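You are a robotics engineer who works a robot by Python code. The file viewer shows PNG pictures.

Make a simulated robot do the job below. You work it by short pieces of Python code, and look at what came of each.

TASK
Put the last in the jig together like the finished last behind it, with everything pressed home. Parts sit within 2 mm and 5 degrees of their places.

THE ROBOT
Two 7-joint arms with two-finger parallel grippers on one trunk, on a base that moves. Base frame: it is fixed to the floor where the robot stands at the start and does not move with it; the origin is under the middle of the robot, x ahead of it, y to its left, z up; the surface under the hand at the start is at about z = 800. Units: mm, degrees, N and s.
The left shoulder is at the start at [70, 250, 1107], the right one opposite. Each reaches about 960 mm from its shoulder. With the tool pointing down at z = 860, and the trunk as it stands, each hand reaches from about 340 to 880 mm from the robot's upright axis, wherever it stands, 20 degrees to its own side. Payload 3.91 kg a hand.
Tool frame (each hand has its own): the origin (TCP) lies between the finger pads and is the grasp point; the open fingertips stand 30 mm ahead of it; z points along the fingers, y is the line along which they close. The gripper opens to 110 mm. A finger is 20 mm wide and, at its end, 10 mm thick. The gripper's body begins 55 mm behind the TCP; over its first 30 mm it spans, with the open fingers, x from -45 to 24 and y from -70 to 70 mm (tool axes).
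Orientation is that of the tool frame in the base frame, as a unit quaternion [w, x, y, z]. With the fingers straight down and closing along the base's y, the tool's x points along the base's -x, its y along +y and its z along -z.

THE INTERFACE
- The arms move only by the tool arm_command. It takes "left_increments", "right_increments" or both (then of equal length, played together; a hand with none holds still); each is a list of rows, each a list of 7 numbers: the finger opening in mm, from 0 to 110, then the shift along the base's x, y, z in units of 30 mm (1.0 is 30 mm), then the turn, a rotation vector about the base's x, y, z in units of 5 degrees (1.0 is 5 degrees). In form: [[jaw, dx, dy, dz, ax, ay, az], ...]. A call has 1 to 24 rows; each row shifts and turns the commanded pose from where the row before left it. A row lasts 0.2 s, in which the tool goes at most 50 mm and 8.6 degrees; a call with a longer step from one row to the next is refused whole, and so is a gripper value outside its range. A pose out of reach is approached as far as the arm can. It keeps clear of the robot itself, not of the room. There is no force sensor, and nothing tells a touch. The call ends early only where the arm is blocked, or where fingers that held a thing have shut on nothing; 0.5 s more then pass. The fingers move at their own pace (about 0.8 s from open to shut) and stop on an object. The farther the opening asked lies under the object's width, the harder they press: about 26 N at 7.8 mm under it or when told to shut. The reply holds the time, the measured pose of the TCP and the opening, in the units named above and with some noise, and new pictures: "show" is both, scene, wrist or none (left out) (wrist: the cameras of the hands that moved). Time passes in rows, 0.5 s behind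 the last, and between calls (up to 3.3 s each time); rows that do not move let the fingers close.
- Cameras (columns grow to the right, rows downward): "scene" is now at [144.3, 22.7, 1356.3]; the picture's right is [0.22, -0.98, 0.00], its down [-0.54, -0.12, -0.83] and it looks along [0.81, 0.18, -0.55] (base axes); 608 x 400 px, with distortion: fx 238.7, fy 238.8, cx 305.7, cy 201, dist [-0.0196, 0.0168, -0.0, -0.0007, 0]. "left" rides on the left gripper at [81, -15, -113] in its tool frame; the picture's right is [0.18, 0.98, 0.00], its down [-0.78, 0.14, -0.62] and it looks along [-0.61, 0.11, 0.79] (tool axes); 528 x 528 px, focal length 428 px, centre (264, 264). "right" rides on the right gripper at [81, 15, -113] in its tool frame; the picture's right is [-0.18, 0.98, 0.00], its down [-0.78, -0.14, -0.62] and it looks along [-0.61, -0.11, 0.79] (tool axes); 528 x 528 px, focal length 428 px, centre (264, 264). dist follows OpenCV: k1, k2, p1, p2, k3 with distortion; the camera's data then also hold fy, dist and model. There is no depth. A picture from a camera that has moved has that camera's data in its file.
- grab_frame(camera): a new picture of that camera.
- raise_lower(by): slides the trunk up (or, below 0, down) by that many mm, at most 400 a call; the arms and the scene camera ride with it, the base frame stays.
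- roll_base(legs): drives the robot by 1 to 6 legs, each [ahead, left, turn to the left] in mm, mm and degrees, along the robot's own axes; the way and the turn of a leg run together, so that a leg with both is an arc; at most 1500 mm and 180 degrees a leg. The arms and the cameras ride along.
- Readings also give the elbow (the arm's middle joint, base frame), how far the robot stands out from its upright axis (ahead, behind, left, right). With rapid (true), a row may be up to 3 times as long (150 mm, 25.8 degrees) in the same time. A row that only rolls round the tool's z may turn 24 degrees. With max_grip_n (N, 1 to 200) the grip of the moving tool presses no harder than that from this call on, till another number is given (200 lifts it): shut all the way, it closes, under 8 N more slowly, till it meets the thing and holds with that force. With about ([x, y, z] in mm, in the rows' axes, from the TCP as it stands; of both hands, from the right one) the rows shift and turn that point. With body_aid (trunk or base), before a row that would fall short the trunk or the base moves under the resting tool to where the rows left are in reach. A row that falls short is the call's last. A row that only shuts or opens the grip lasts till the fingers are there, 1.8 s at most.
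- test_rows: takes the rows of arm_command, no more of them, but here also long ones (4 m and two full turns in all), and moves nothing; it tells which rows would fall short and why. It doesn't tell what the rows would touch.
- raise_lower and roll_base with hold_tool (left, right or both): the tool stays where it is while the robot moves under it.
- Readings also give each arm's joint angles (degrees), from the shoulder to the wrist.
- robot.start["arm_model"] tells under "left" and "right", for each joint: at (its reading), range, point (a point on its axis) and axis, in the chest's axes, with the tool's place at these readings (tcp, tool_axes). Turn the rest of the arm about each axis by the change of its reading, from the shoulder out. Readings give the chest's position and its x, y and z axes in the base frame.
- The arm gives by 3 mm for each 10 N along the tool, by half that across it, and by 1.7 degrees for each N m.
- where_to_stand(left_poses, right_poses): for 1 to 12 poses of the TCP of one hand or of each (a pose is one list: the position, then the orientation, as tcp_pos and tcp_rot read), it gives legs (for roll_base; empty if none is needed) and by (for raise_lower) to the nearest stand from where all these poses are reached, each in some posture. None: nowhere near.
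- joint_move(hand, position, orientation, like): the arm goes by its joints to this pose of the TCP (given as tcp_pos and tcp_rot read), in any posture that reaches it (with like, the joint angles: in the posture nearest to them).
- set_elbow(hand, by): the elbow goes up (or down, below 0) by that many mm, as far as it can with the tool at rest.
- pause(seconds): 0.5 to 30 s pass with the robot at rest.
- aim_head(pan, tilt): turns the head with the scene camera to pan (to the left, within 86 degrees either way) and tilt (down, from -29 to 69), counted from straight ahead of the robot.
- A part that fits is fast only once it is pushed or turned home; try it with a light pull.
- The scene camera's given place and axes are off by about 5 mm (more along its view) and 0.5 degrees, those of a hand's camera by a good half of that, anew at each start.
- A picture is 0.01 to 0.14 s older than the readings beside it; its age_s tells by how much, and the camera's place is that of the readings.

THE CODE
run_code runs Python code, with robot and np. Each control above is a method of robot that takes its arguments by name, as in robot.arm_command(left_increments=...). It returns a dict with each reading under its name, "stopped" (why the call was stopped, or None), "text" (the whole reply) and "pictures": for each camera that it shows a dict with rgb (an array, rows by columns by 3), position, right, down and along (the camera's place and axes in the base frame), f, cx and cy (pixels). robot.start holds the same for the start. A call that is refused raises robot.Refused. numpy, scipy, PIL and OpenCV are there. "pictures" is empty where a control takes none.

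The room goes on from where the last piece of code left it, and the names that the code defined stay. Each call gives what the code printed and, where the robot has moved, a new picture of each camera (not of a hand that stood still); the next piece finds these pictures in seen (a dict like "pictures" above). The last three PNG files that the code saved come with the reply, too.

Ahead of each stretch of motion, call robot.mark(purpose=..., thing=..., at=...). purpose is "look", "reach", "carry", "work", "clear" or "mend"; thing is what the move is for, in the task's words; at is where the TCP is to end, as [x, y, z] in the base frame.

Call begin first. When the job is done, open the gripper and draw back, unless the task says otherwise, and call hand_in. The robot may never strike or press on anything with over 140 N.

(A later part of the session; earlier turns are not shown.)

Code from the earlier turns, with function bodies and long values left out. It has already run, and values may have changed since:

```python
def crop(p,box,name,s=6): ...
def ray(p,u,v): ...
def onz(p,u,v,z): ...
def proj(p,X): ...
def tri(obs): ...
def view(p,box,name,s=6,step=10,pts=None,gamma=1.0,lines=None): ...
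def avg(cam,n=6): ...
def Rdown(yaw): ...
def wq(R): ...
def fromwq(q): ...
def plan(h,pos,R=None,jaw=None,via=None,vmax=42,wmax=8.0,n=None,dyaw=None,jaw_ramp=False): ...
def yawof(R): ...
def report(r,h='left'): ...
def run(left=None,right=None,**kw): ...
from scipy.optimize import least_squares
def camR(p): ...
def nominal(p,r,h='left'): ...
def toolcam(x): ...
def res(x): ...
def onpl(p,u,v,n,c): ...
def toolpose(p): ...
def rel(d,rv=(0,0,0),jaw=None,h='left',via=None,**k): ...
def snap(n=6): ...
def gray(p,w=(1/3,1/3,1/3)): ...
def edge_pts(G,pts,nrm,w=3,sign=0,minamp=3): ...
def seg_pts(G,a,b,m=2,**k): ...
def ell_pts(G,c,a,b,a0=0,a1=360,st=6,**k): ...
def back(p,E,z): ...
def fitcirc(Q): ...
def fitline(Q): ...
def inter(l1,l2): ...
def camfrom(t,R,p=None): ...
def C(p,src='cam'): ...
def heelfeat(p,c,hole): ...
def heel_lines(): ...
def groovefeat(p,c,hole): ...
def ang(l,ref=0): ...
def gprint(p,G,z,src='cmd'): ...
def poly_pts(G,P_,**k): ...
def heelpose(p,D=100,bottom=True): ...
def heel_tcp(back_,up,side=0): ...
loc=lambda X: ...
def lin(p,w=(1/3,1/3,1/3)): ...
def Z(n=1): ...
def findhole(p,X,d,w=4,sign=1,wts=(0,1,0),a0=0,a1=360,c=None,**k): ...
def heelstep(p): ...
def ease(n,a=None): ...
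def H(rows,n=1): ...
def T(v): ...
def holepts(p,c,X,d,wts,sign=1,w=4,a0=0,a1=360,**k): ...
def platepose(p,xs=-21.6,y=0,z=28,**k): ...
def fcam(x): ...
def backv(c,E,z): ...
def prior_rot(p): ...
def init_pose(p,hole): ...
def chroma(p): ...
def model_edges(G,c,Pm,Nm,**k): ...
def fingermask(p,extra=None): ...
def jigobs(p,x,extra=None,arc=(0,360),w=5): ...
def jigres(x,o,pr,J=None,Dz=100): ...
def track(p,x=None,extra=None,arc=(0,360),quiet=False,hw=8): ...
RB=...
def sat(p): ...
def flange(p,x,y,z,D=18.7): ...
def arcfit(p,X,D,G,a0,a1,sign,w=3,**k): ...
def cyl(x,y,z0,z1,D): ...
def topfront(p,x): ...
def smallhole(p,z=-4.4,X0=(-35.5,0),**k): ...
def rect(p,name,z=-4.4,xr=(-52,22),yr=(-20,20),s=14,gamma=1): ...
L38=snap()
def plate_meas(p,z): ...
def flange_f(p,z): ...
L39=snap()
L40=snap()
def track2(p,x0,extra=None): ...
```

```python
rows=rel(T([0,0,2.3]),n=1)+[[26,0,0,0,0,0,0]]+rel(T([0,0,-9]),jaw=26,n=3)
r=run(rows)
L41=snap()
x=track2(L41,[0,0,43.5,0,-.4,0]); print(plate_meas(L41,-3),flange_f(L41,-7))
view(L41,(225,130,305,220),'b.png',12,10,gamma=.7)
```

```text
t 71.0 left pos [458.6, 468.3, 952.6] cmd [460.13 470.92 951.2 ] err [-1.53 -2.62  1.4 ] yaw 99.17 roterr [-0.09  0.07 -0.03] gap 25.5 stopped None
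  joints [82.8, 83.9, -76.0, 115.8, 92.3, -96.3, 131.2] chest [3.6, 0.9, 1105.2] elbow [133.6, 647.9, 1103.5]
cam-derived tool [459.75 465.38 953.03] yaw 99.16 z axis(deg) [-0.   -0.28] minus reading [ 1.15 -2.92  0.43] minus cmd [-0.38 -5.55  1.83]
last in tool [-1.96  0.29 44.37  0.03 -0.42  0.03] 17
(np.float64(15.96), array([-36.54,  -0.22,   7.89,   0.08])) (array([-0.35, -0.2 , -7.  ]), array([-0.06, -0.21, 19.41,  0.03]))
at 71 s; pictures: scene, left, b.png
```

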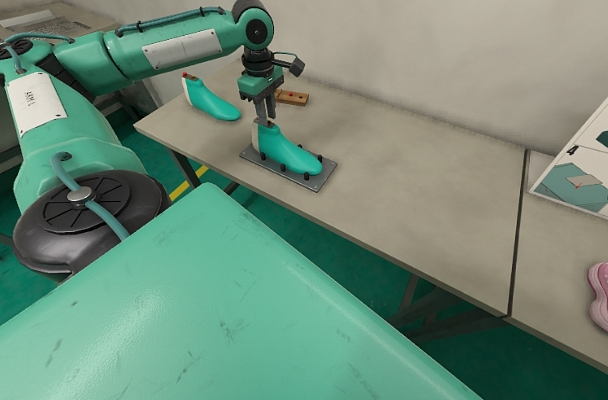

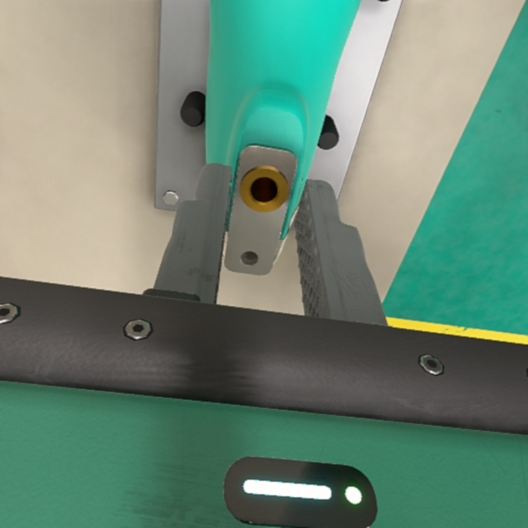

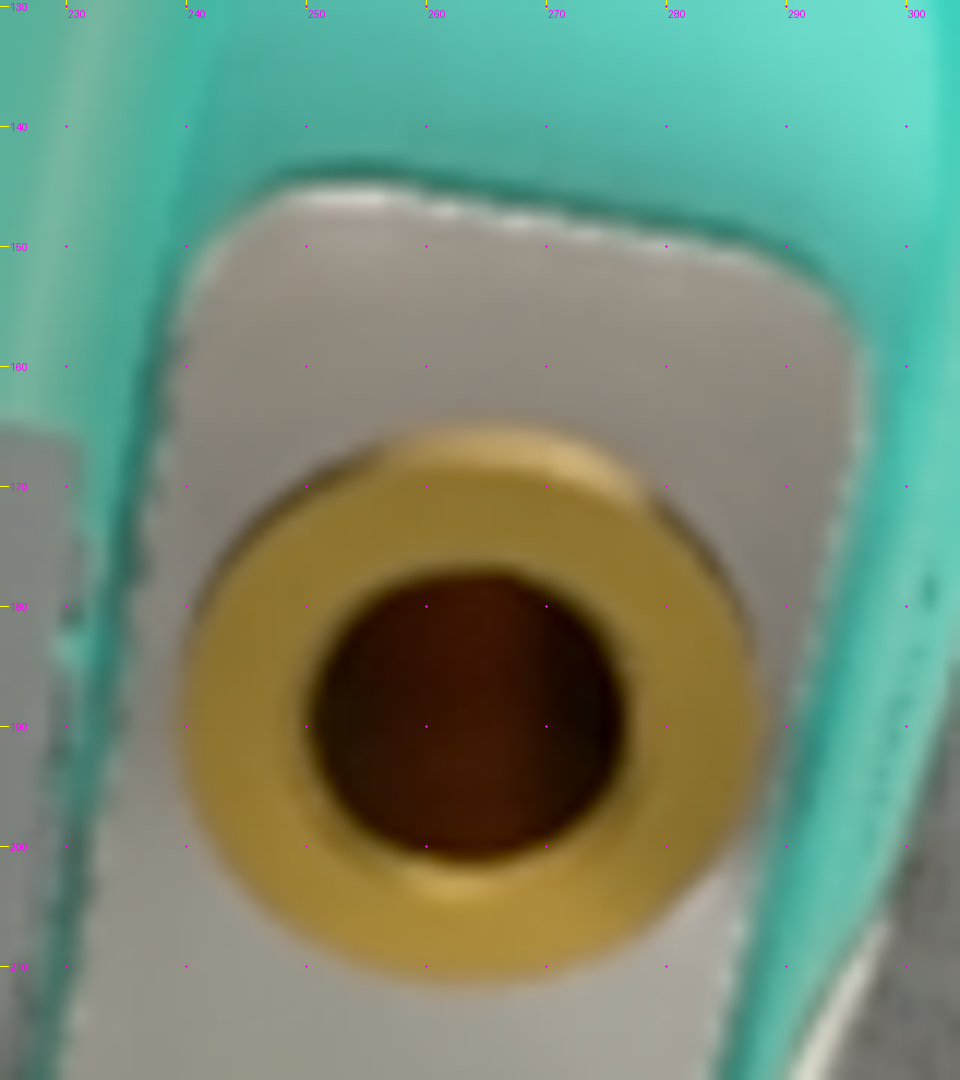

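```python
rows=rel(T([-1.2,0,2.0]),jaw=12,n=2)+rel(T([0,0,5.5]),jaw=12,n=2)
r=run(H(rows))
L42=snap()
x=track2(L42,[0,0,37.5,0,-.4,0]); print(plate_meas(L42,-3))
view(L42,(225,130,305,220),'a.png',10,10,gamma=.7)
r=run(H(rel(T([0,0,14.5]),n=6),2))
L43=snap()
x=track2(L43,[0,0,36.5,0,-.4,0]); print(plate_meas(L43,-3))
view(L43,(225,130,305,220),'b.png',10,10,gamma=.7)
```

```text
t 72.3 left pos [458.3, 470.0, 946.3] cmd [459.94 472.11 943.7 ] err [-1.64 -2.11  2.6 ] yaw 99.17 roterr [-0.1   0.24 -0.03] gap 11.5 stopped None
  joints [82.0, 84.0, -76.3, 115.6, 91.9, -95.4, 130.8] chest [3.2, 0.5, 1105.2] elbow [128.5, 646.3, 1101.8]
cam-derived tool [459.5  467.29 946.25] yaw 99.17 z axis(deg) [-0.18 -0.16] minus reading [ 1.2  -2.71 -0.05] minus cmd [-0.44 -4.82  2.55]
last in tool [-0.69  0.5  37.6   0.19 -0.42  0.11] 17
(np.float64(16.29), array([-36.02,   0.04,   7.22,   0.38]))
t 74.0 left pos [458.0, 469.8, 946.1] cmd [459.94 472.11 929.2 ] err [-1.94 -2.31 16.9 ] yaw 99.08 roterr [ 0.11 -0.4  -0.12] gap 11.5 stopped None
  joints [81.5, 83.9, -76.2, 115.4, 91.3, -95.0, 130.7] chest [0.8, -2.3, 1107.0] elbow [129.3, 649.2, 1101.0]
cam-derived tool [460.89 466.12 946.89] yaw 99.21 z axis(deg) [0.3  0.11] minus reading [ 2.89 -3.68  0.79] minus cmd [ 0.95 -5.99 17.69]
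last in tool [-0.57  0.78 37.68 -0.4  -0.19  0.1 ] 17
(np.float64(16.24), array([-36.41,  -0.12,   7.86,   0.37]))
at 74 s; pictures: scene, left, a.png, b.png
```

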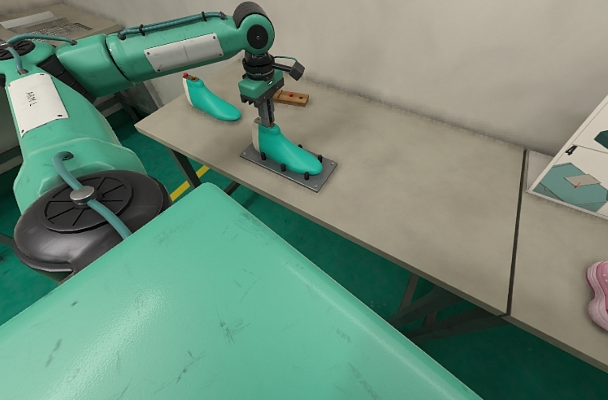

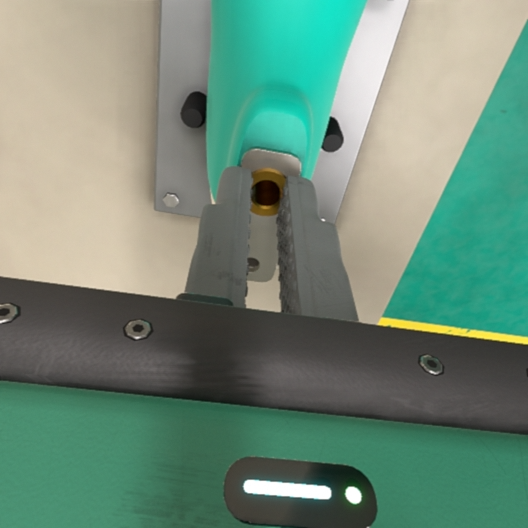

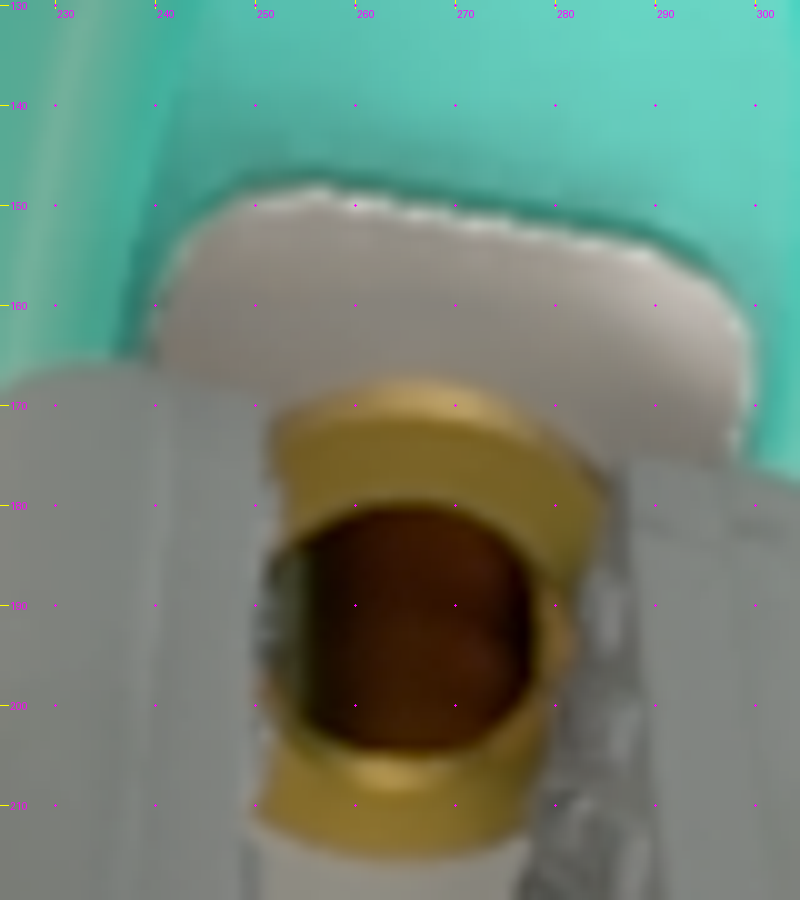

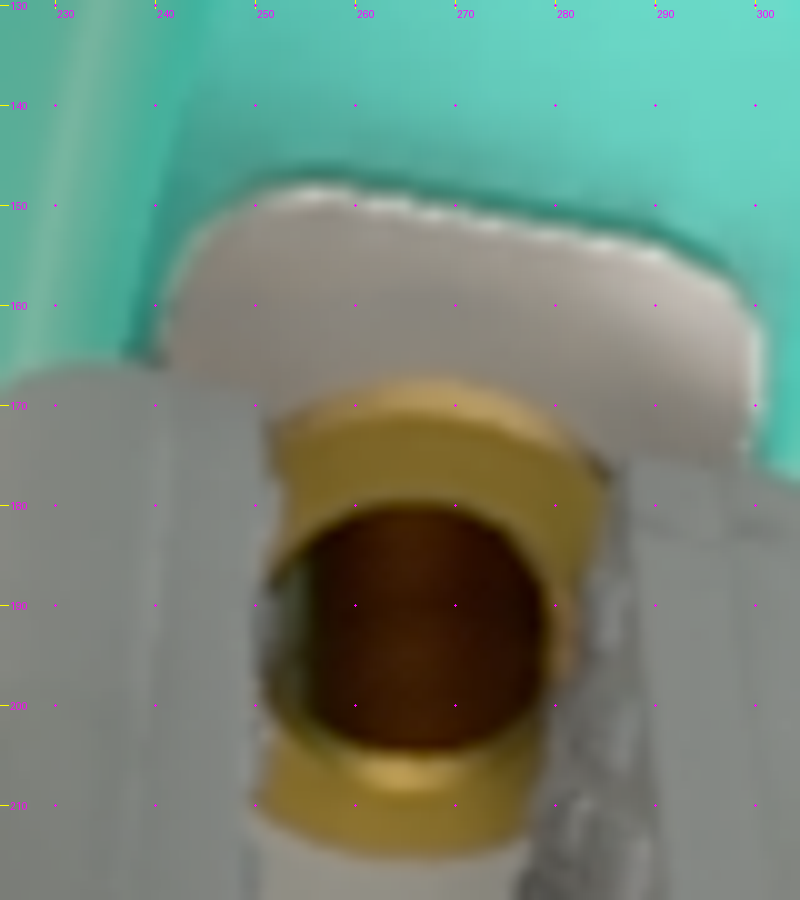

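```python
rows=rel(T([0,0,-17.5]),n=4)+rel(T([-0.3,0.3,0]),jaw=26,n=2)+[[26,0,0,0,0,0,0]]+rel(T([0,0,4.7]),jaw=26,n=2)+[[26,0,0,0,0,0,0],[0,0,0,0,0,0,0]]
r=run(rows)
L44=snap(); x=track2(L44,[0,0,35,0,-.4,0]); print(plate_meas(L44,-3),flange_f(L44,-7))
r=run(H(rel(T([0,0,-2.3]),n=2)))
L45=snap(); x=track2(L45,[0,0,35.5,0,-.4,0]); print(plate_meas(L45,-3),flange_f(L45,-7))
view(np.concatenate([p['rgb'][130:290,220:310] for p in (L44,L45)],1),(0,0,180,160),'a.png',7,10,gamma=.7)
```

```text
t 76.8 left pos [457.1, 470.7, 942.5] cmd [459.59 472.36 942.  ] err [-2.49 -1.66  0.5 ] yaw 99.17 roterr [ 0.09 -0.07 -0.03] gap 20.9 stopped None
  joints [82.7, 84.3, -78.1, 116.0, 91.1, -94.4, 130.9] chest [3.6, 1.3, 1109.0] elbow [128.3, 648.2, 1103.9]
cam-derived tool [459.9  468.09 943.09] yaw 99.19 z axis(deg) [0.09 0.04] minus reading [ 2.8  -2.61  0.59] minus cmd [ 0.31 -4.27  1.09]
last in tool [ 0.46  0.29 33.19 -0.13 -0.27  0.15] 17
(np.float64(16.34), array([-36.03,   0.05,   7.85,   0.06])) (array([ 0.73, -0.27, -7.  ]), array([ 0.97, -0.27, 19.33,  0.03]))
t 77.7 left pos [459.2, 471.3, 946.3] cmd [459.59 472.36 944.3 ] err [-0.39 -1.06  2.  ] yaw 99.17 roterr [ 0.09 -0.07 -0.03] gap 17.7 stopped None
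  joints [82.9, 84.2, -77.8, 115.9, 91.4, -94.8, 130.8] chest [3.6, 1.3, 1109.0] elbow [132.1, 645.3, 1105.5]
cam-derived tool [459.31 466.96 945.54] yaw 99.28 z axis(deg) [0.16 0.1 ] minus reading [ 0.11 -4.34 -0.76] minus cmd [-0.28 -5.4   1.24]
last in tool [ 0.77  0.69 36.95 -0.17 -0.18  0.05] 17
(np.float64(16.48), array([-35.98,  -0.85,   7.82,   0.2 ])) (array([-0.21, -0.49, -7.  ]), array([ 0.03, -0.49, 19.32,  0.04]))
at 78 s; pictures: scene, left, a.png
```

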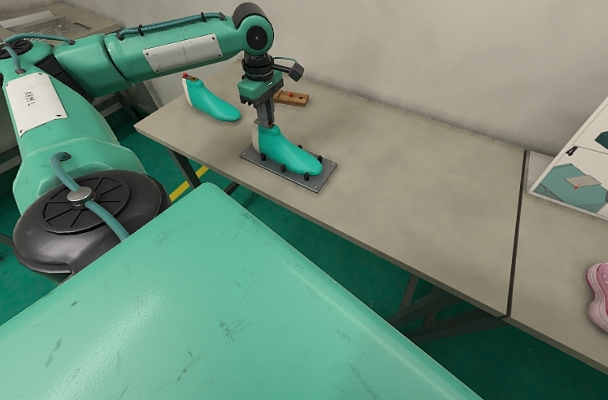

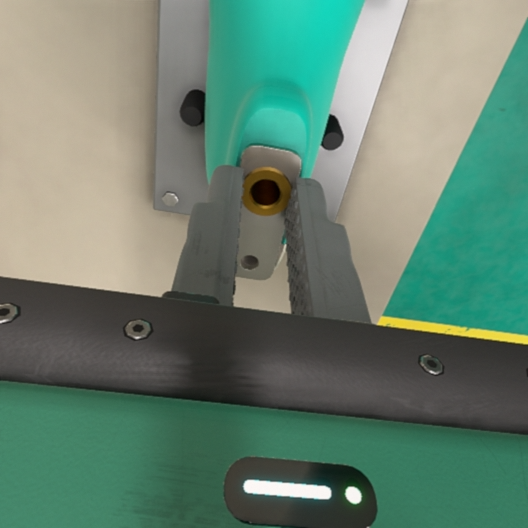

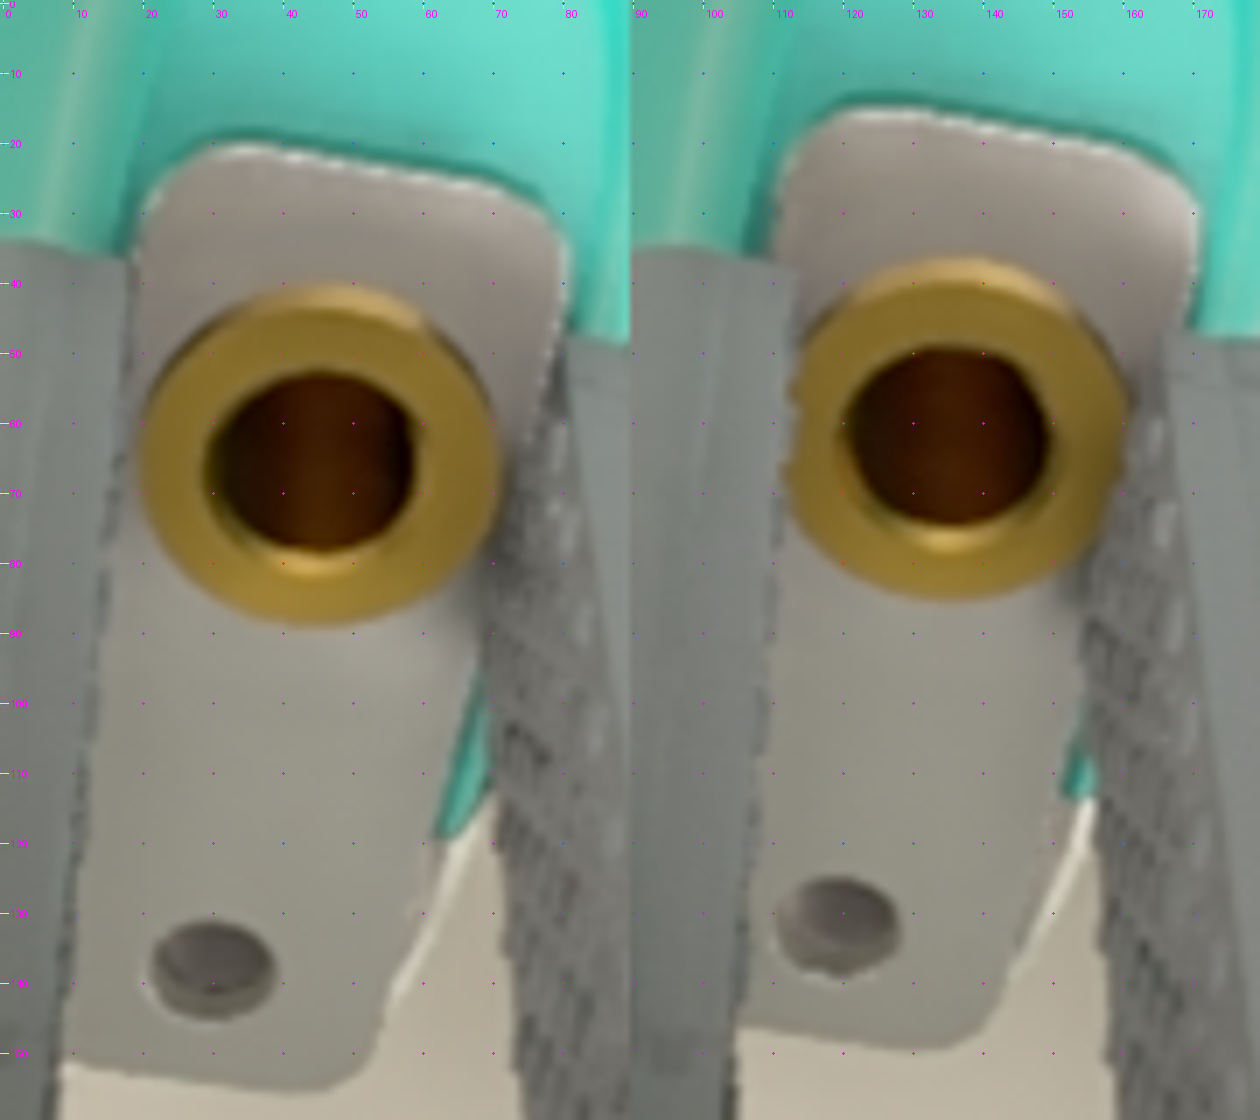

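```python
robot.mark(purpose="work",thing="brass thimble of the last",at=[459.5,471.5,943])
r=run(H(rel(T([0.3,0.4,-34]),vmax=7)))
L46=snap(); flange(L46,0.7,0,28.3)
x=track2(L46,[0.3,0.3,71,0,-.4,0]); print(plate_meas(L46,-4.4))
print('plate hole',arcfit(L46,[x[0]+.5,x[1],x[2]-4.4],14.75,lin(L46,(1,0,0)),-50,60,1))
print('thimble end',arcfit(L46,[1,0,62.6],13.8,lin(L46,(1,0,0)),-40,50,-1,minamp=1))
view(L46,(225,105,305,245),'a.png',8,10,gamma=.8)
```

```text
t 79.5 left pos [456.6, 469.6, 979.0] cmd [459.25 472.   978.3 ] err [-2.65 -2.4   0.7 ] yaw 99.17 roterr [ 0.09 -0.07 -0.03] gap 17.7 stopped None
  joints [85.2, 83.6, -74.9, 115.4, 93.7, -99.4, 131.2] chest [3.7, 1.3, 1109.0] elbow [132.9, 642.9, 1107.8]
cam-derived tool [458.97 466.57 979.23] yaw 99.21 z axis(deg) [0.14 0.09] minus reading [ 2.37 -3.03  0.23] minus cmd [-0.28 -5.43  0.93]
flange at z 28.3 [ 1.58 -0.02 18.33  0.2 ] bore [ 2.23 -0.24 11.27  0.24]
last in tool [ 0.33  0.44 69.66 -0.16 -0.17 -0.01] 17
(np.float64(17.15), array([-34.84,  -0.61,   7.89,   0.09]))
plate hole (array([ 1.63,  0.43, 65.26]), array([ 1.33,  0.41, 15.29,  0.03]), 28)
thimble end (array([ 1.21, -0.06, 62.6 ]), array([ 1.24, -0.06, 13.75,  0.04]), 23)
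at 80 s; pictures: scene, left, a.png
```

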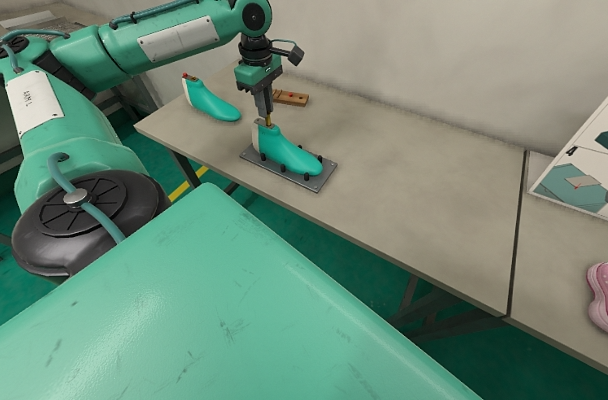

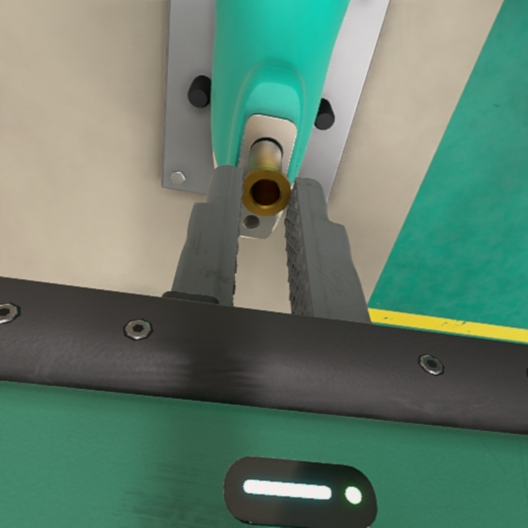

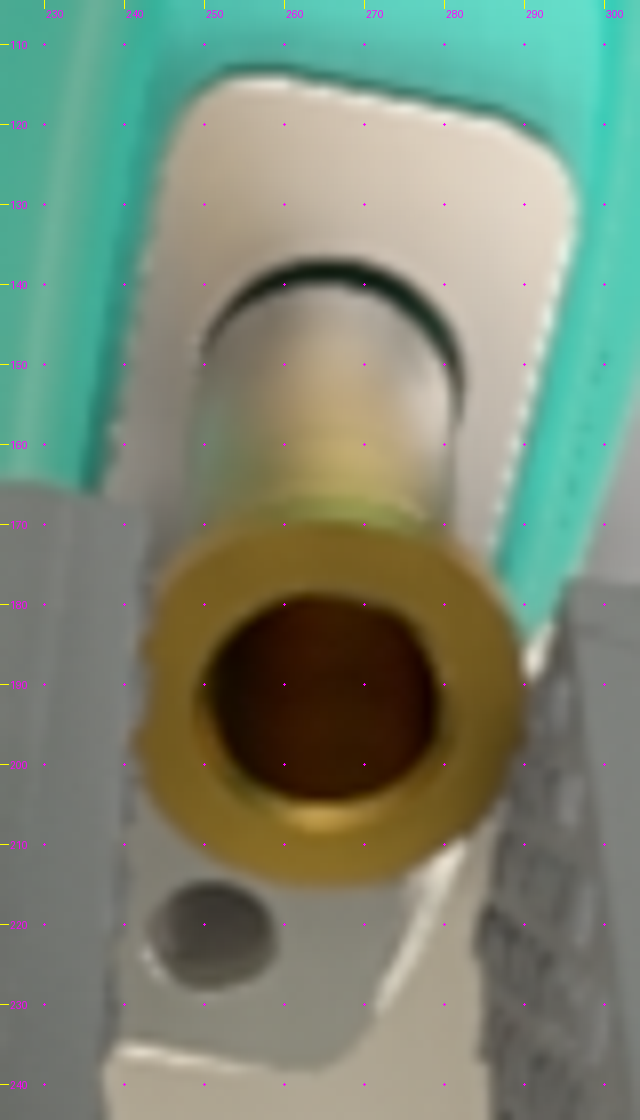

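```python
d1=T([0,0.3,4.5])/30/4; d2=T([-0.6,0.05,2])/30/3; d3=T([0,0,3])/30/3
r=run([[0,*d1,0,0,0]]*4+[[0,*d2,0,0,0]]*3+[[0,*d3,0,0,0]]*3)
L47=snap(); flange(L47,1.5,0,28.3)
x=track2(L47,[0.8,0,60,0,-.4,0]); print(plate_meas(L47,-4.4))
view(L47,(225,105,305,245),'a.png',8,10,gamma=.8)
```

```text
t 82.0 left pos [455.9, 469.5, 968.7] cmd [458.8  472.53 968.8 ] err [-2.9  -3.03 -0.1 ] yaw 99.17 roterr [ 0.1  -0.24 -0.03] gap 17.7 stopped None
  joints [84.2, 84.0, -75.4, 115.9, 93.0, -98.0, 131.2] chest [3.8, 1.4, 1109.0] elbow [132.7, 646.9, 1107.6]
cam-derived tool [458.62 467.15 969.79] yaw 99.22 z axis(deg) [0.28 0.18] minus reading [ 2.72 -2.35  1.09] minus cmd [-0.18 -5.38  0.99]
flange at z 28.3 [ 1.6  -0.01 18.36  0.21] bore [ 2.23 -0.25 11.26  0.24]
last in tool [ 0.73 -1.12 60.24 -0.31 -0.15  0.01] 17
(np.float64(16.76), array([-35.11,   0.1 ,   7.75,   0.08]))
at 82 s; pictures: scene, left, a.png
```

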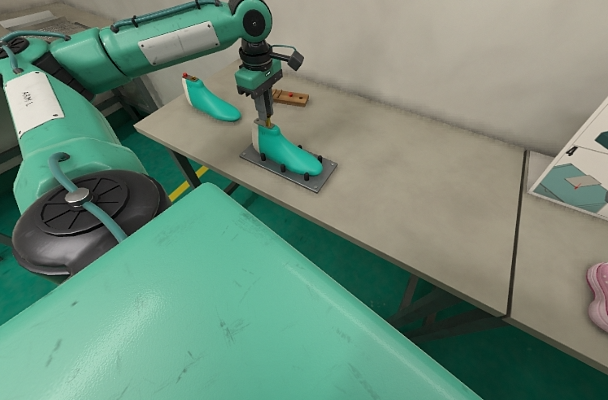

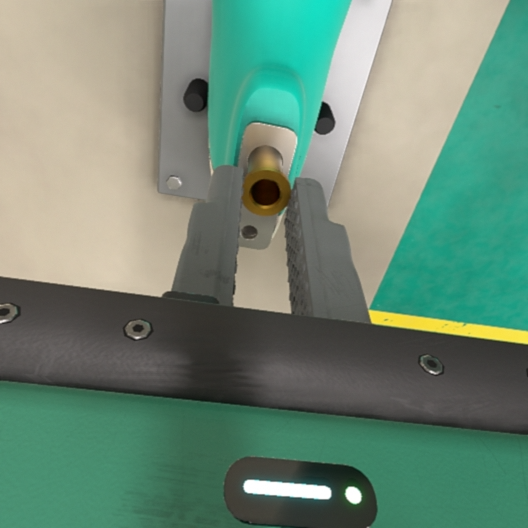

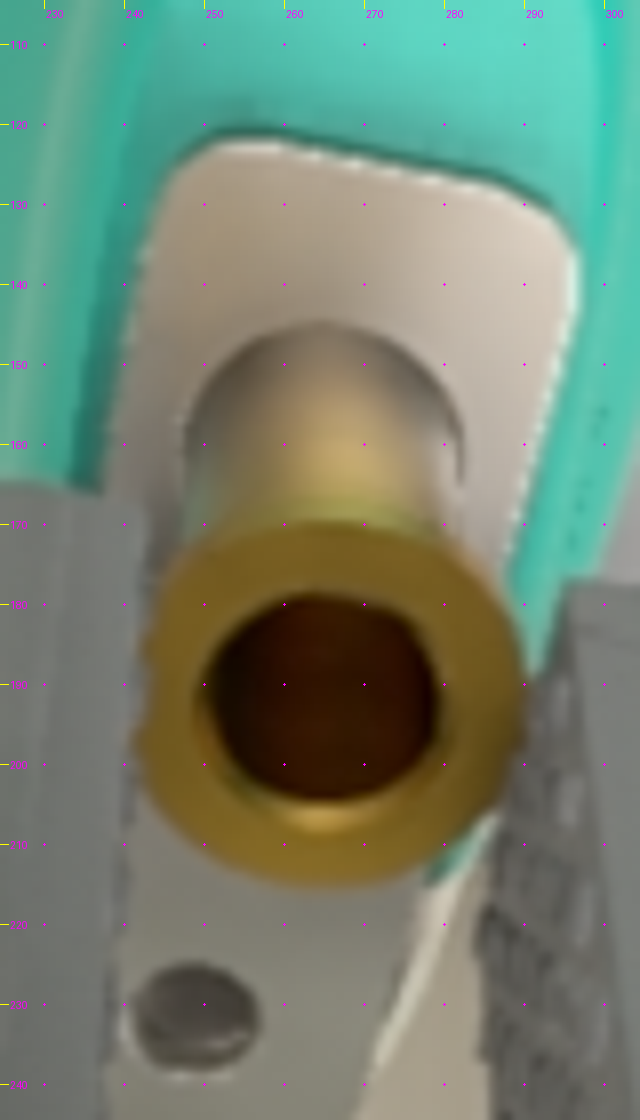

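```python
d1=T([0,-0.5,2])/30/2
r=run([[0,*d1,0,0,0]]*2+H(rel(T([-0.2,0,21]),vmax=5)))
L48=snap(); flange(L48,1.5,0,28.3)
x=track2(L48,[0.8,0,37.3,0,-.4,0]); print(plate_meas(L48,-4.4),flange_f(L48,-7.6))
if x[2]<39:
    r=run(H(rel(T([0,0,10]),n=5),2))
    L49=snap(); flange(L49,1.5,0,28.3)
    x=track2(L49,[0.8,0,36,0,-.4,0]); print(plate_meas(L49,-4.4),flange_f(L49,-7.6))
    view(np.concatenate([p['rgb'][130:290,220:310] for p in (L48,L49)],1),(0,0,180,160),'a.png',7,10,gamma=.7)
```

```text
t 83.8 left pos [456.3, 471.4, 946.4] cmd [459.27 472.81 945.8 ] err [-2.97 -1.41  0.6 ] yaw 99.17 roterr [-0.16 -0.01 -0.03] gap 17.7 stopped None
  joints [81.9, 84.3, -76.5, 115.8, 91.6, -95.1, 130.7] chest [3.6, 1.3, 1109.0] elbow [129.3, 647.3, 1109.2]
cam-derived tool [459.49 468.49 948.79] yaw 99.18 z axis(deg) [ 0.18 -0.01] minus reading [ 3.19 -2.91  2.39] minus cmd [ 0.23 -4.32  2.99]
flange at z 28.3 [ 1.65  0.07 18.37  0.27] bore [ 2.25 -0.18 11.24  0.3 ]
last in tool [ 1.52  0.09 38.3  -0.12 -0.38  0.15] 17
(np.float64(16.54), array([-35.36,  -0.1 ,   7.71,   0.08])) (array([-1.42,  0.19, -7.6 ]), array([-1.03,  0.19, 19.58,  0.03]))
t 85.3 left pos [456.0, 469.4, 943.9] cmd [459.27 472.81 935.8 ] err [-3.27 -3.41  8.1 ] yaw 99.33 roterr [ 0.11 -0.4   0.13] gap 17.7 stopped None
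  joints [81.3, 84.4, -76.6, 116.0, 91.0, -94.3, 130.9] chest [3.3, 0.6, 1108.7] elbow [128.5, 643.7, 1103.5]
cam-derived tool [459.09 466.97 944.34] yaw 99.37 z axis(deg) [0.51 0.08] minus reading [ 3.09 -2.43  0.44] minus cmd [-0.17 -5.84  8.54]
flange at z 28.3 [ 1.66  0.14 18.52  0.28] bore [ 2.19 -0.21 11.23  0.3 ]
last in tool [ 1.02 -0.17 34.96 -0.5  -0.26  0.23] 17
(np.float64(16.9), array([-35.05,  -0.13,   7.74,   0.05])) (array([ 1.05,  0.2 , -7.6 ]), array([ 1.63,  0.22, 19.95,  0.06]))
at 85 s; pictures: scene, left, a.png
```

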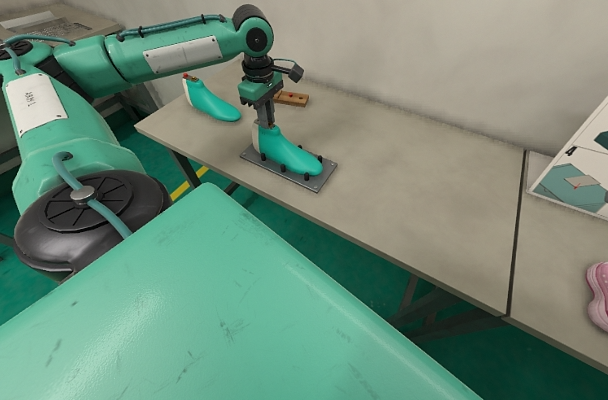

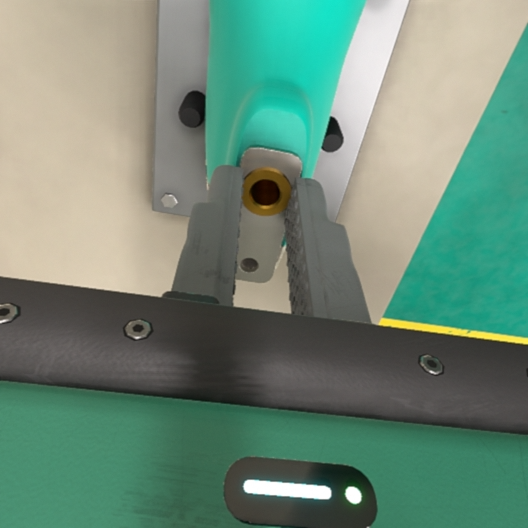

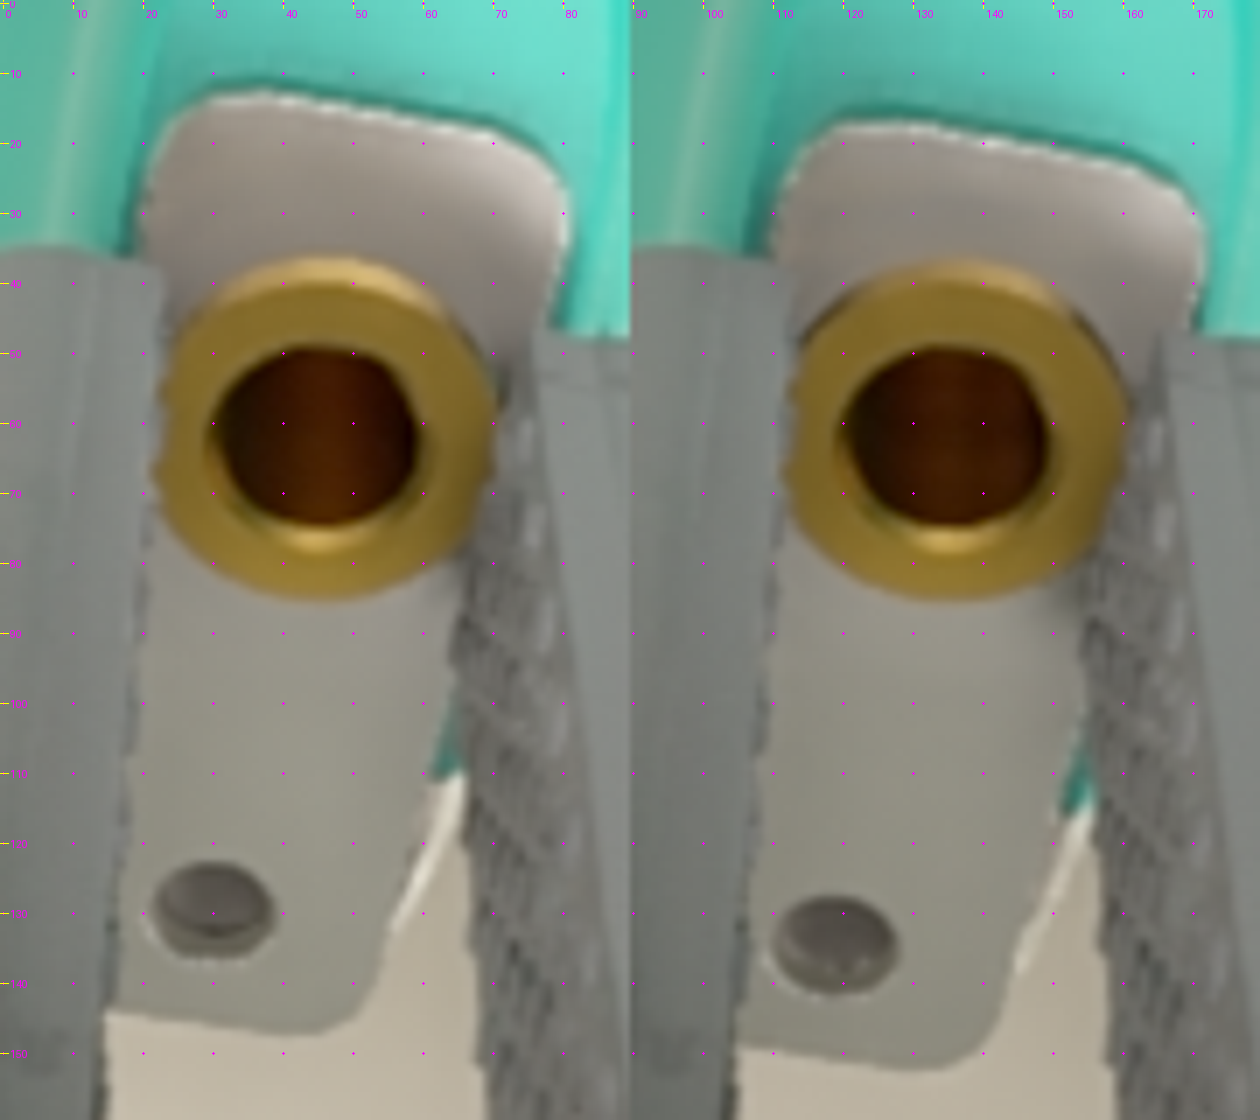

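```python
r=run(H(rel(T([-0.3,0,-8.2]),n=5)))
L50=snap(); flange(L50,1.5,0,28.3)
x=track2(L50,[1.2,0,36,0,-.4,0]); print(plate_meas(L50,-4.4),flange_f(L50,-7.6))
view(np.concatenate([p['rgb'][130:290,220:310] for p in (L49,L50)],1),(0,0,180,160),'a.png',7,10,gamma=.7)
```

```text
t 86.6 left pos [457.4, 470.9, 944.7] cmd [459.22 473.11 944.  ] err [-1.82 -2.21  0.7 ] yaw 99.24 roterr [ 0.01 -0.16  0.04] gap 17.7 stopped None
  joints [81.3, 84.3, -76.3, 116.0, 91.3, -94.7, 130.8] chest [2.8, 1.0, 1108.1] elbow [128.5, 643.7, 1103.5]
cam-derived tool [459.69 468.16 943.79] yaw 99.16 z axis(deg) [ 0.11 -0.03] minus reading [ 2.29 -2.74 -0.91] minus cmd [ 0.47 -4.94 -0.21]
flange at z 28.3 [ 1.67  0.16 18.52  0.27] bore [ 2.2  -0.18 11.23  0.28]
last in tool [ 1.03  0.01 34.94 -0.17 -0.33  0.18] 17
(np.float64(16.9), array([-35.02,  -0.4 ,   7.74,   0.06])) (array([ 1.04, -0.  , -7.6 ]), array([ 1.55,  0.01, 19.81,  0.06]))
at 87 s; pictures: scene, a.png
```

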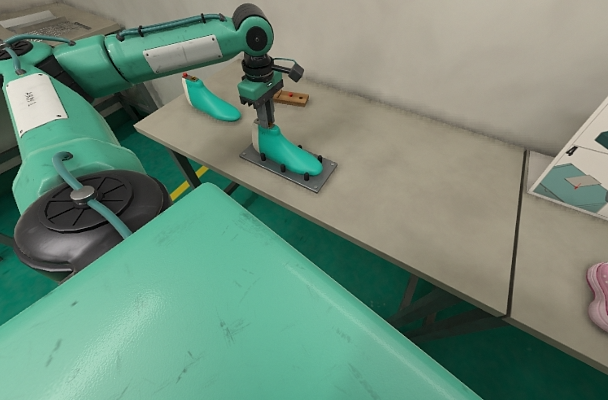

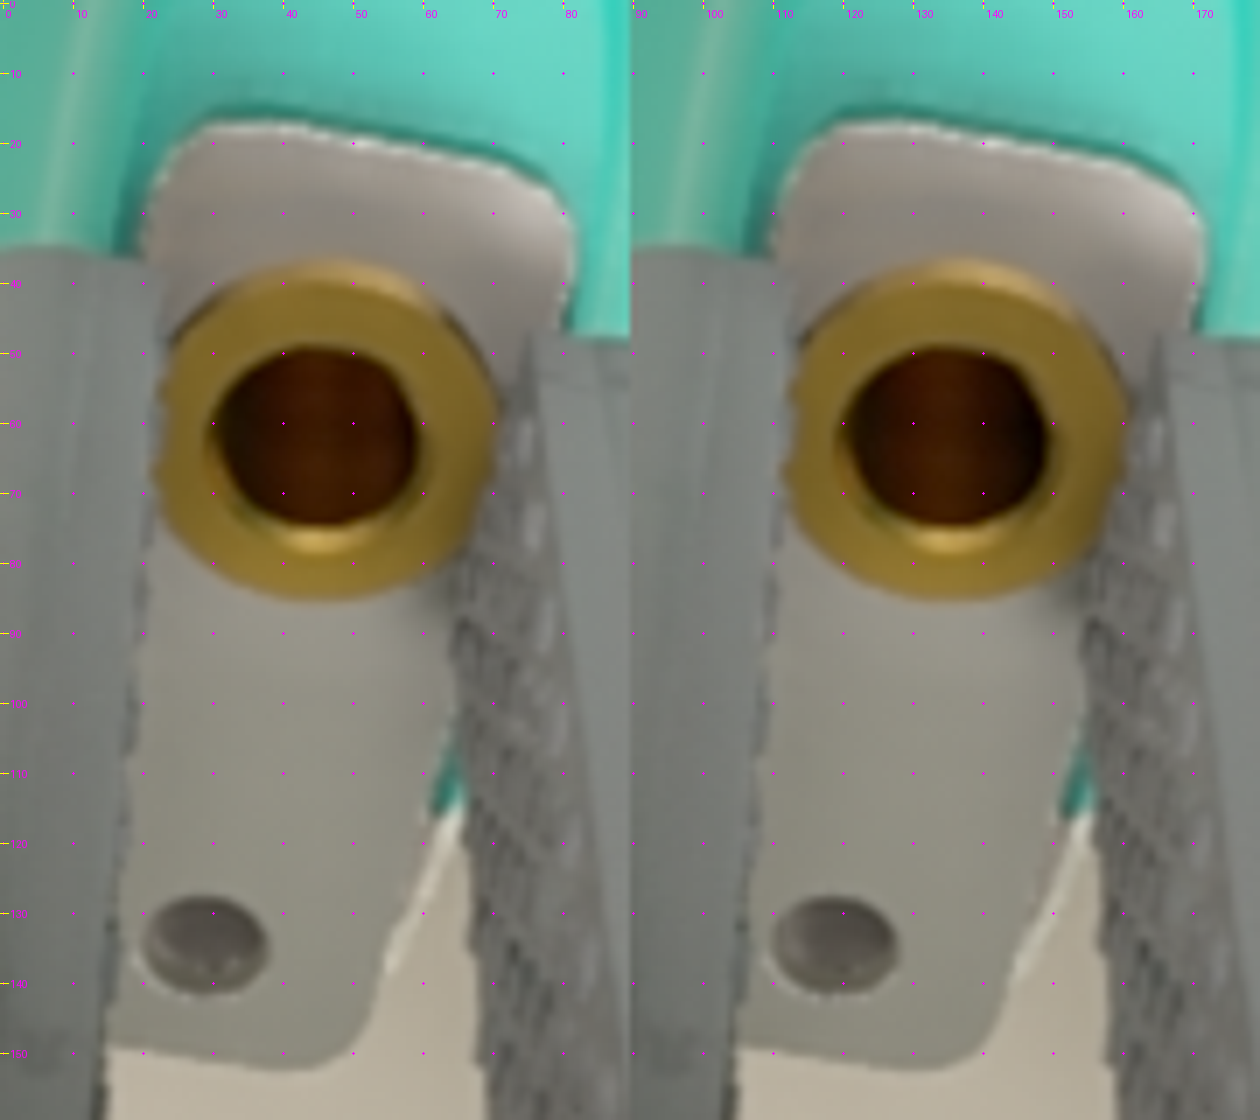

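```python
for i in range(2):
    r=run(rel(T([0,0,-0.7]),n=1))
    L51=snap()
    x=track2(L51,[1.2,0,35.5,0,-.4,0]); print(plate_meas(L51,-4.4),flange_f(L51,-7.6))
    if x[2]>35.35: break
view(np.concatenate([p['rgb'][130:290,220:310] for p in (L50,L51)],1),(0,0,180,160),'a.png',7,10,gamma=.7)
```

```text
t 87.0 left pos [457.0, 470.7, 944.7] cmd [459.22 473.11 944.7 ] err [-2.22 -2.41 -0.  ] yaw 99.24 roterr [ 0.01 -0.16  0.04] gap 17.7 stopped None
  joints [81.3, 84.4, -76.3, 116.1, 91.2, -94.6, 130.9] chest [2.9, 1.2, 1108.2] elbow [128.5, 643.7, 1103.5]
cam-derived tool [459.27 467.98 944.43] yaw 99.21 z axis(deg) [ 0.24 -0.11] minus reading [ 2.27 -2.72 -0.27] minus cmd [ 0.05 -5.12 -0.27]
last in tool [ 1.03 -0.1  34.93 -0.23 -0.36  0.13] 17
(np.float64(16.9), array([-34.99,  -0.32,   7.73,   0.06])) (array([ 1.05,  0.1 , -7.6 ]), array([ 1.55,  0.11, 19.78,  0.05]))
t 87.3 left pos [456.9, 470.6, 944.8] cmd [459.22 473.11 945.4 ] err [-2.32 -2.51 -0.6 ] yaw 99.33 roterr [ 0.01 -0.16  0.13] gap 17.7 stopped None
  joints [81.3, 84.4, -76.3, 116.2, 91.2, -94.7, 131.0] chest [3.0, 1.2, 1108.2] elbow [128.5, 643.7, 1103.5]
cam-derived tool [459.16 467.67 944.69] yaw 99.23 z axis(deg) [ 0.25 -0.06] minus reading [ 2.26 -2.93 -0.11] minus cmd [-0.06 -5.43 -0.71]
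last in tool [ 1.02 -0.37 35.   -0.23 -0.32  0.17] 17
(np.float64(16.88), array([-35.08,  -0.01,   7.75,   0.06])) (array([ 1.01,  0.39, -7.6 ]), array([ 1.58,  0.41, 19.91,  0.05]))
at 87 s; pictures: scene, a.png
```

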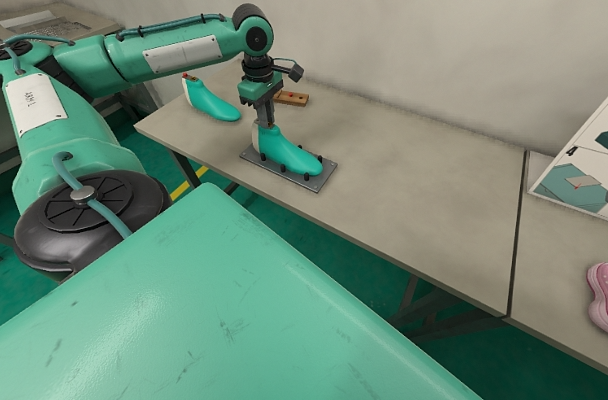

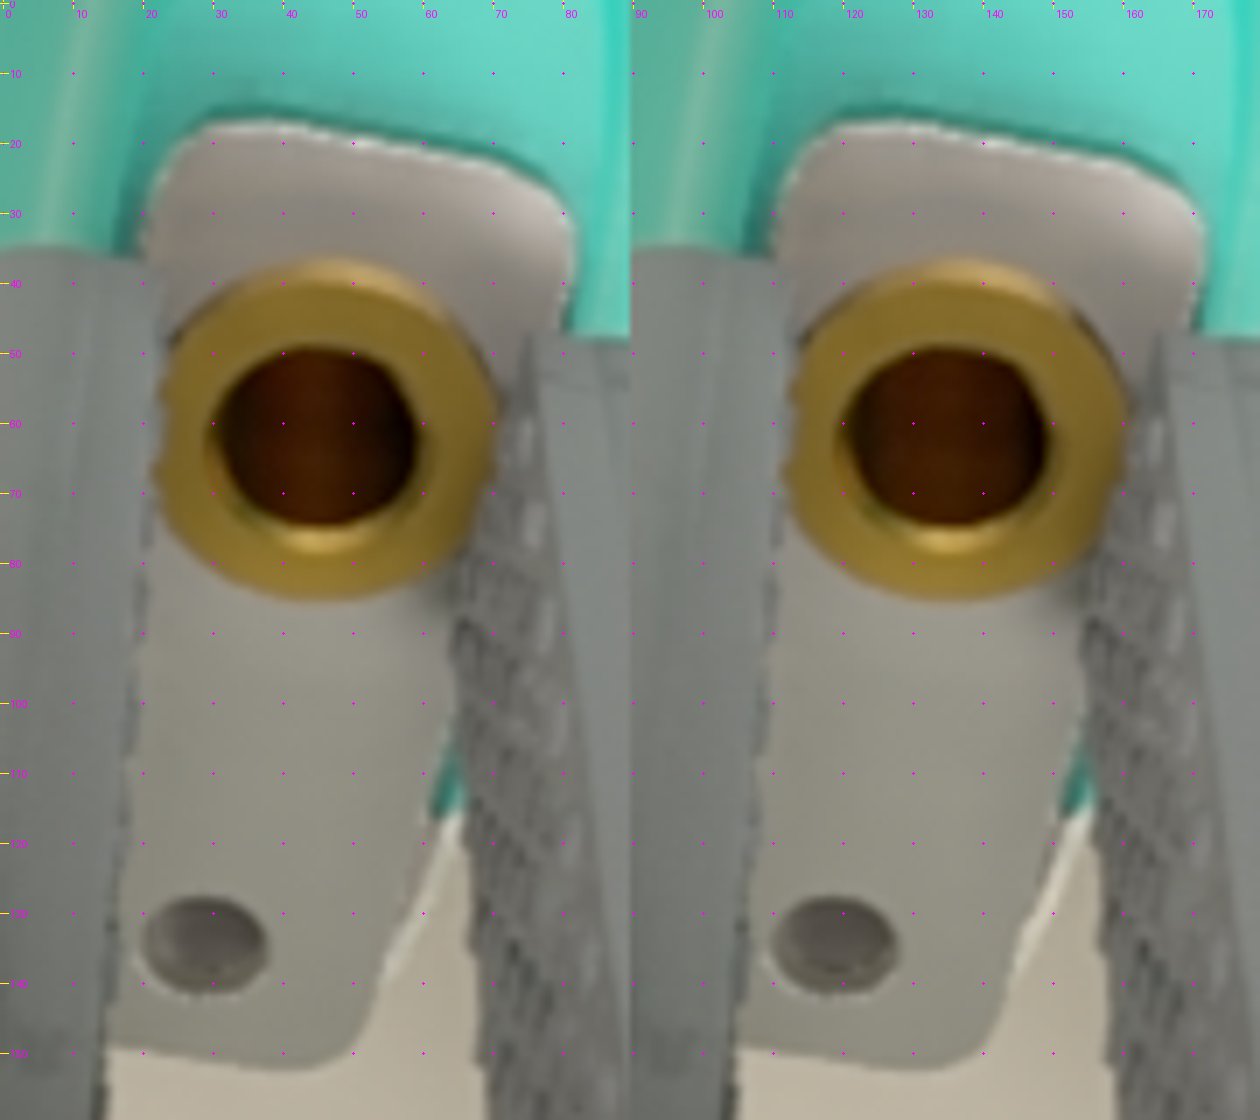

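```python
r=run(H(rel(T([0,0,-1.2]),n=2)))
L52=snap()
x=track2(L52,[1.2,0,35.5,0,-.4,0]); print(plate_meas(L52,-4.4),flange_f(L52,-7.6))
view(np.concatenate([np.clip(128+3*(a['rgb']-b['rgb']),0,255)[60:290,140:350] for a,b in ((L50,L49),(L51,L50),(L52,L51))],1),(0,0,630,230),'a.png',3,30)
```

```text
t 88.1 left pos [457.3, 470.6, 945.0] cmd [459.22 473.11 946.6 ] err [-1.92 -2.51 -1.6 ] yaw 99.24 roterr [ 0.09 -0.07  0.04] gap 17.7 stopped None
  joints [81.4, 84.3, -76.2, 116.1, 91.3, -95.0, 130.9] chest [3.1, 1.4, 1108.2] elbow [128.5, 643.7, 1103.5]
cam-derived tool [460.73 467.03 945.32] yaw 99.23 z axis(deg) [-0.02  0.02] minus reading [ 3.43 -3.57  0.32] minus cmd [ 1.52 -6.07 -1.28]
last in tool [ 0.69 -0.02 36.16 -0.07 -0.24  0.17] 17
(np.float64(16.8), array([-35.83,  -0.33,   7.85,   0.08])) (array([ 0.63,  0.15, -7.6 ]), array([ 1.26,  0.16, 20.01,  0.05]))
at 88 s; pictures: scene, a.png
```

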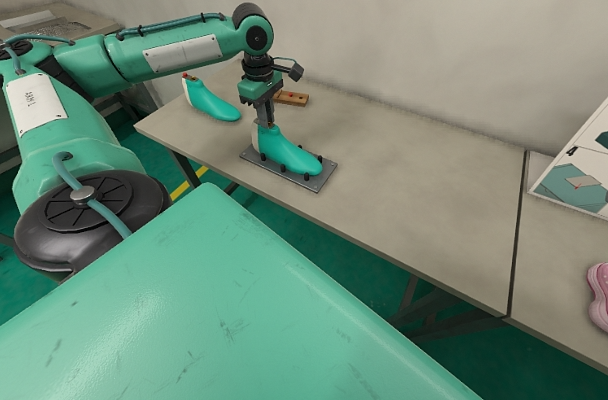

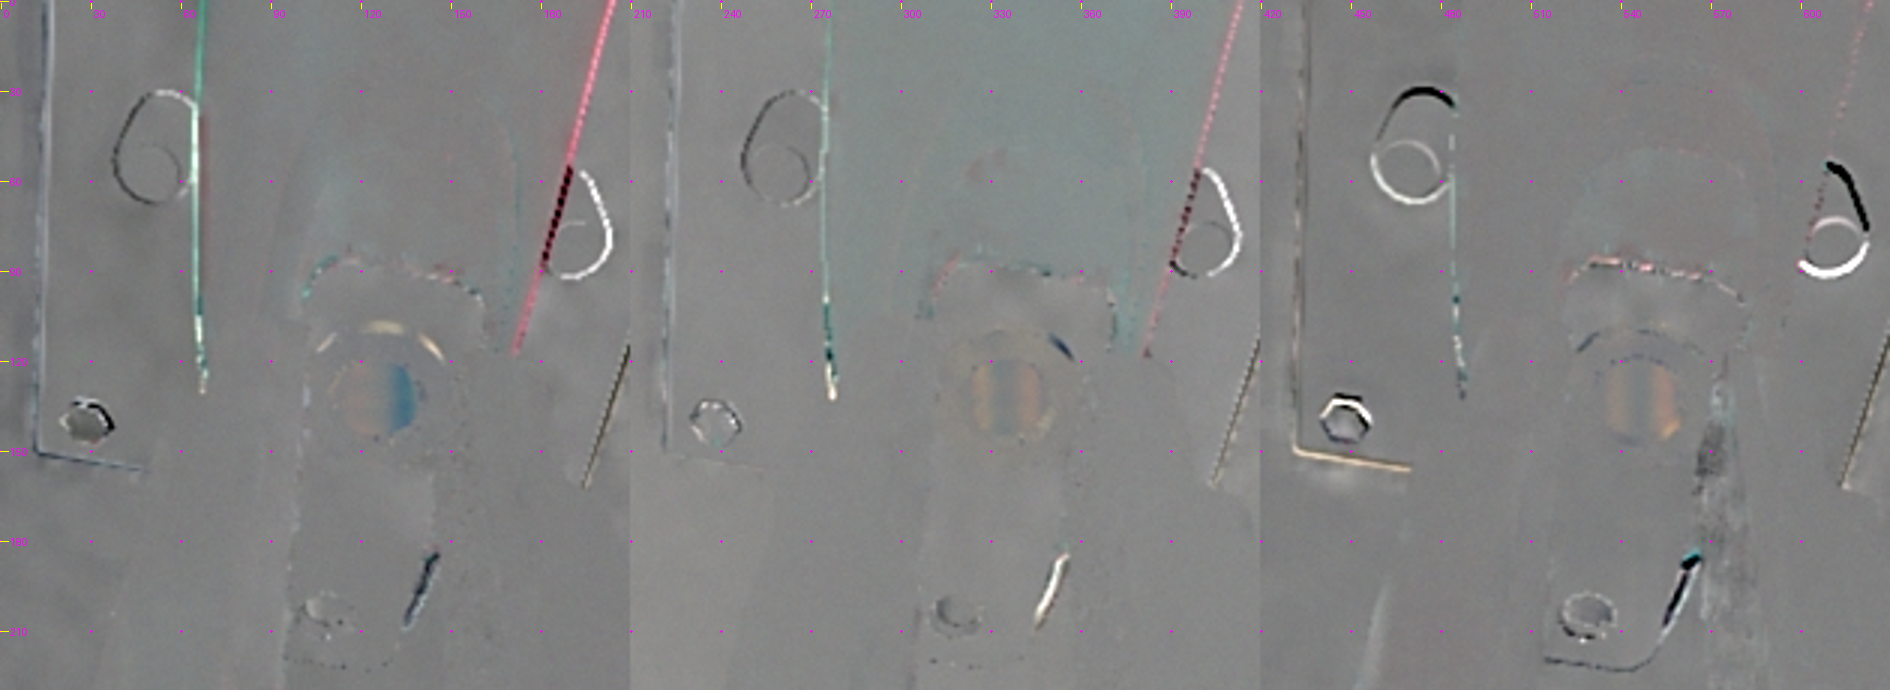

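```python
d=T([-1.0,0,0])/30/4
r=run([[0,*d,0,0,0]]*4)
L53=snap()
x=track2(L53,[1.5,0,36,0,-.4,0]); print(plate_meas(L53,-4.4),flange_f(L53,-7.6))
view(np.concatenate([np.clip(128+3*(a['rgb']-b['rgb']),0,255)[60:290,140:350] for a,b in ((L53,L52),(L53,L51))],1),(0,0,420,230),'a.png',4,30)
view(np.concatenate([p['rgb'][95:290,200:320] for p in (L51,L52,L53)],1),(0,0,360,195),'b.png',5,10,gamma=.8)
```

```text
t 89.1 left pos [456.9, 473.4, 945.5] cmd [459.06 474.09 946.6 ] err [-2.16 -0.69 -1.1 ] yaw 99.24 roterr [ 0.09 -0.07  0.04] gap 17.7 stopped None
  joints [81.4, 84.4, -76.2, 115.9, 91.4, -94.9, 130.6] chest [3.1, 1.3, 1108.3] elbow [132.2, 646.1, 1103.5]
cam-derived tool [458.75 469.6  945.78] yaw 99.23 z axis(deg) [ 0.09 -0.05] minus reading [ 1.85 -3.8   0.28] minus cmd [-0.31 -4.49 -0.82]
last in tool [ 0.66  0.26 36.27 -0.12 -0.28  0.14] 17
(np.float64(16.77), array([-35.88,  -0.62,   7.83,   0.12])) (array([ 0.6 , -0.12, -7.6 ]), array([ 1.25, -0.1 , 20.04,  0.05]))
at 89 s; pictures: scene, a.png, b.png
```

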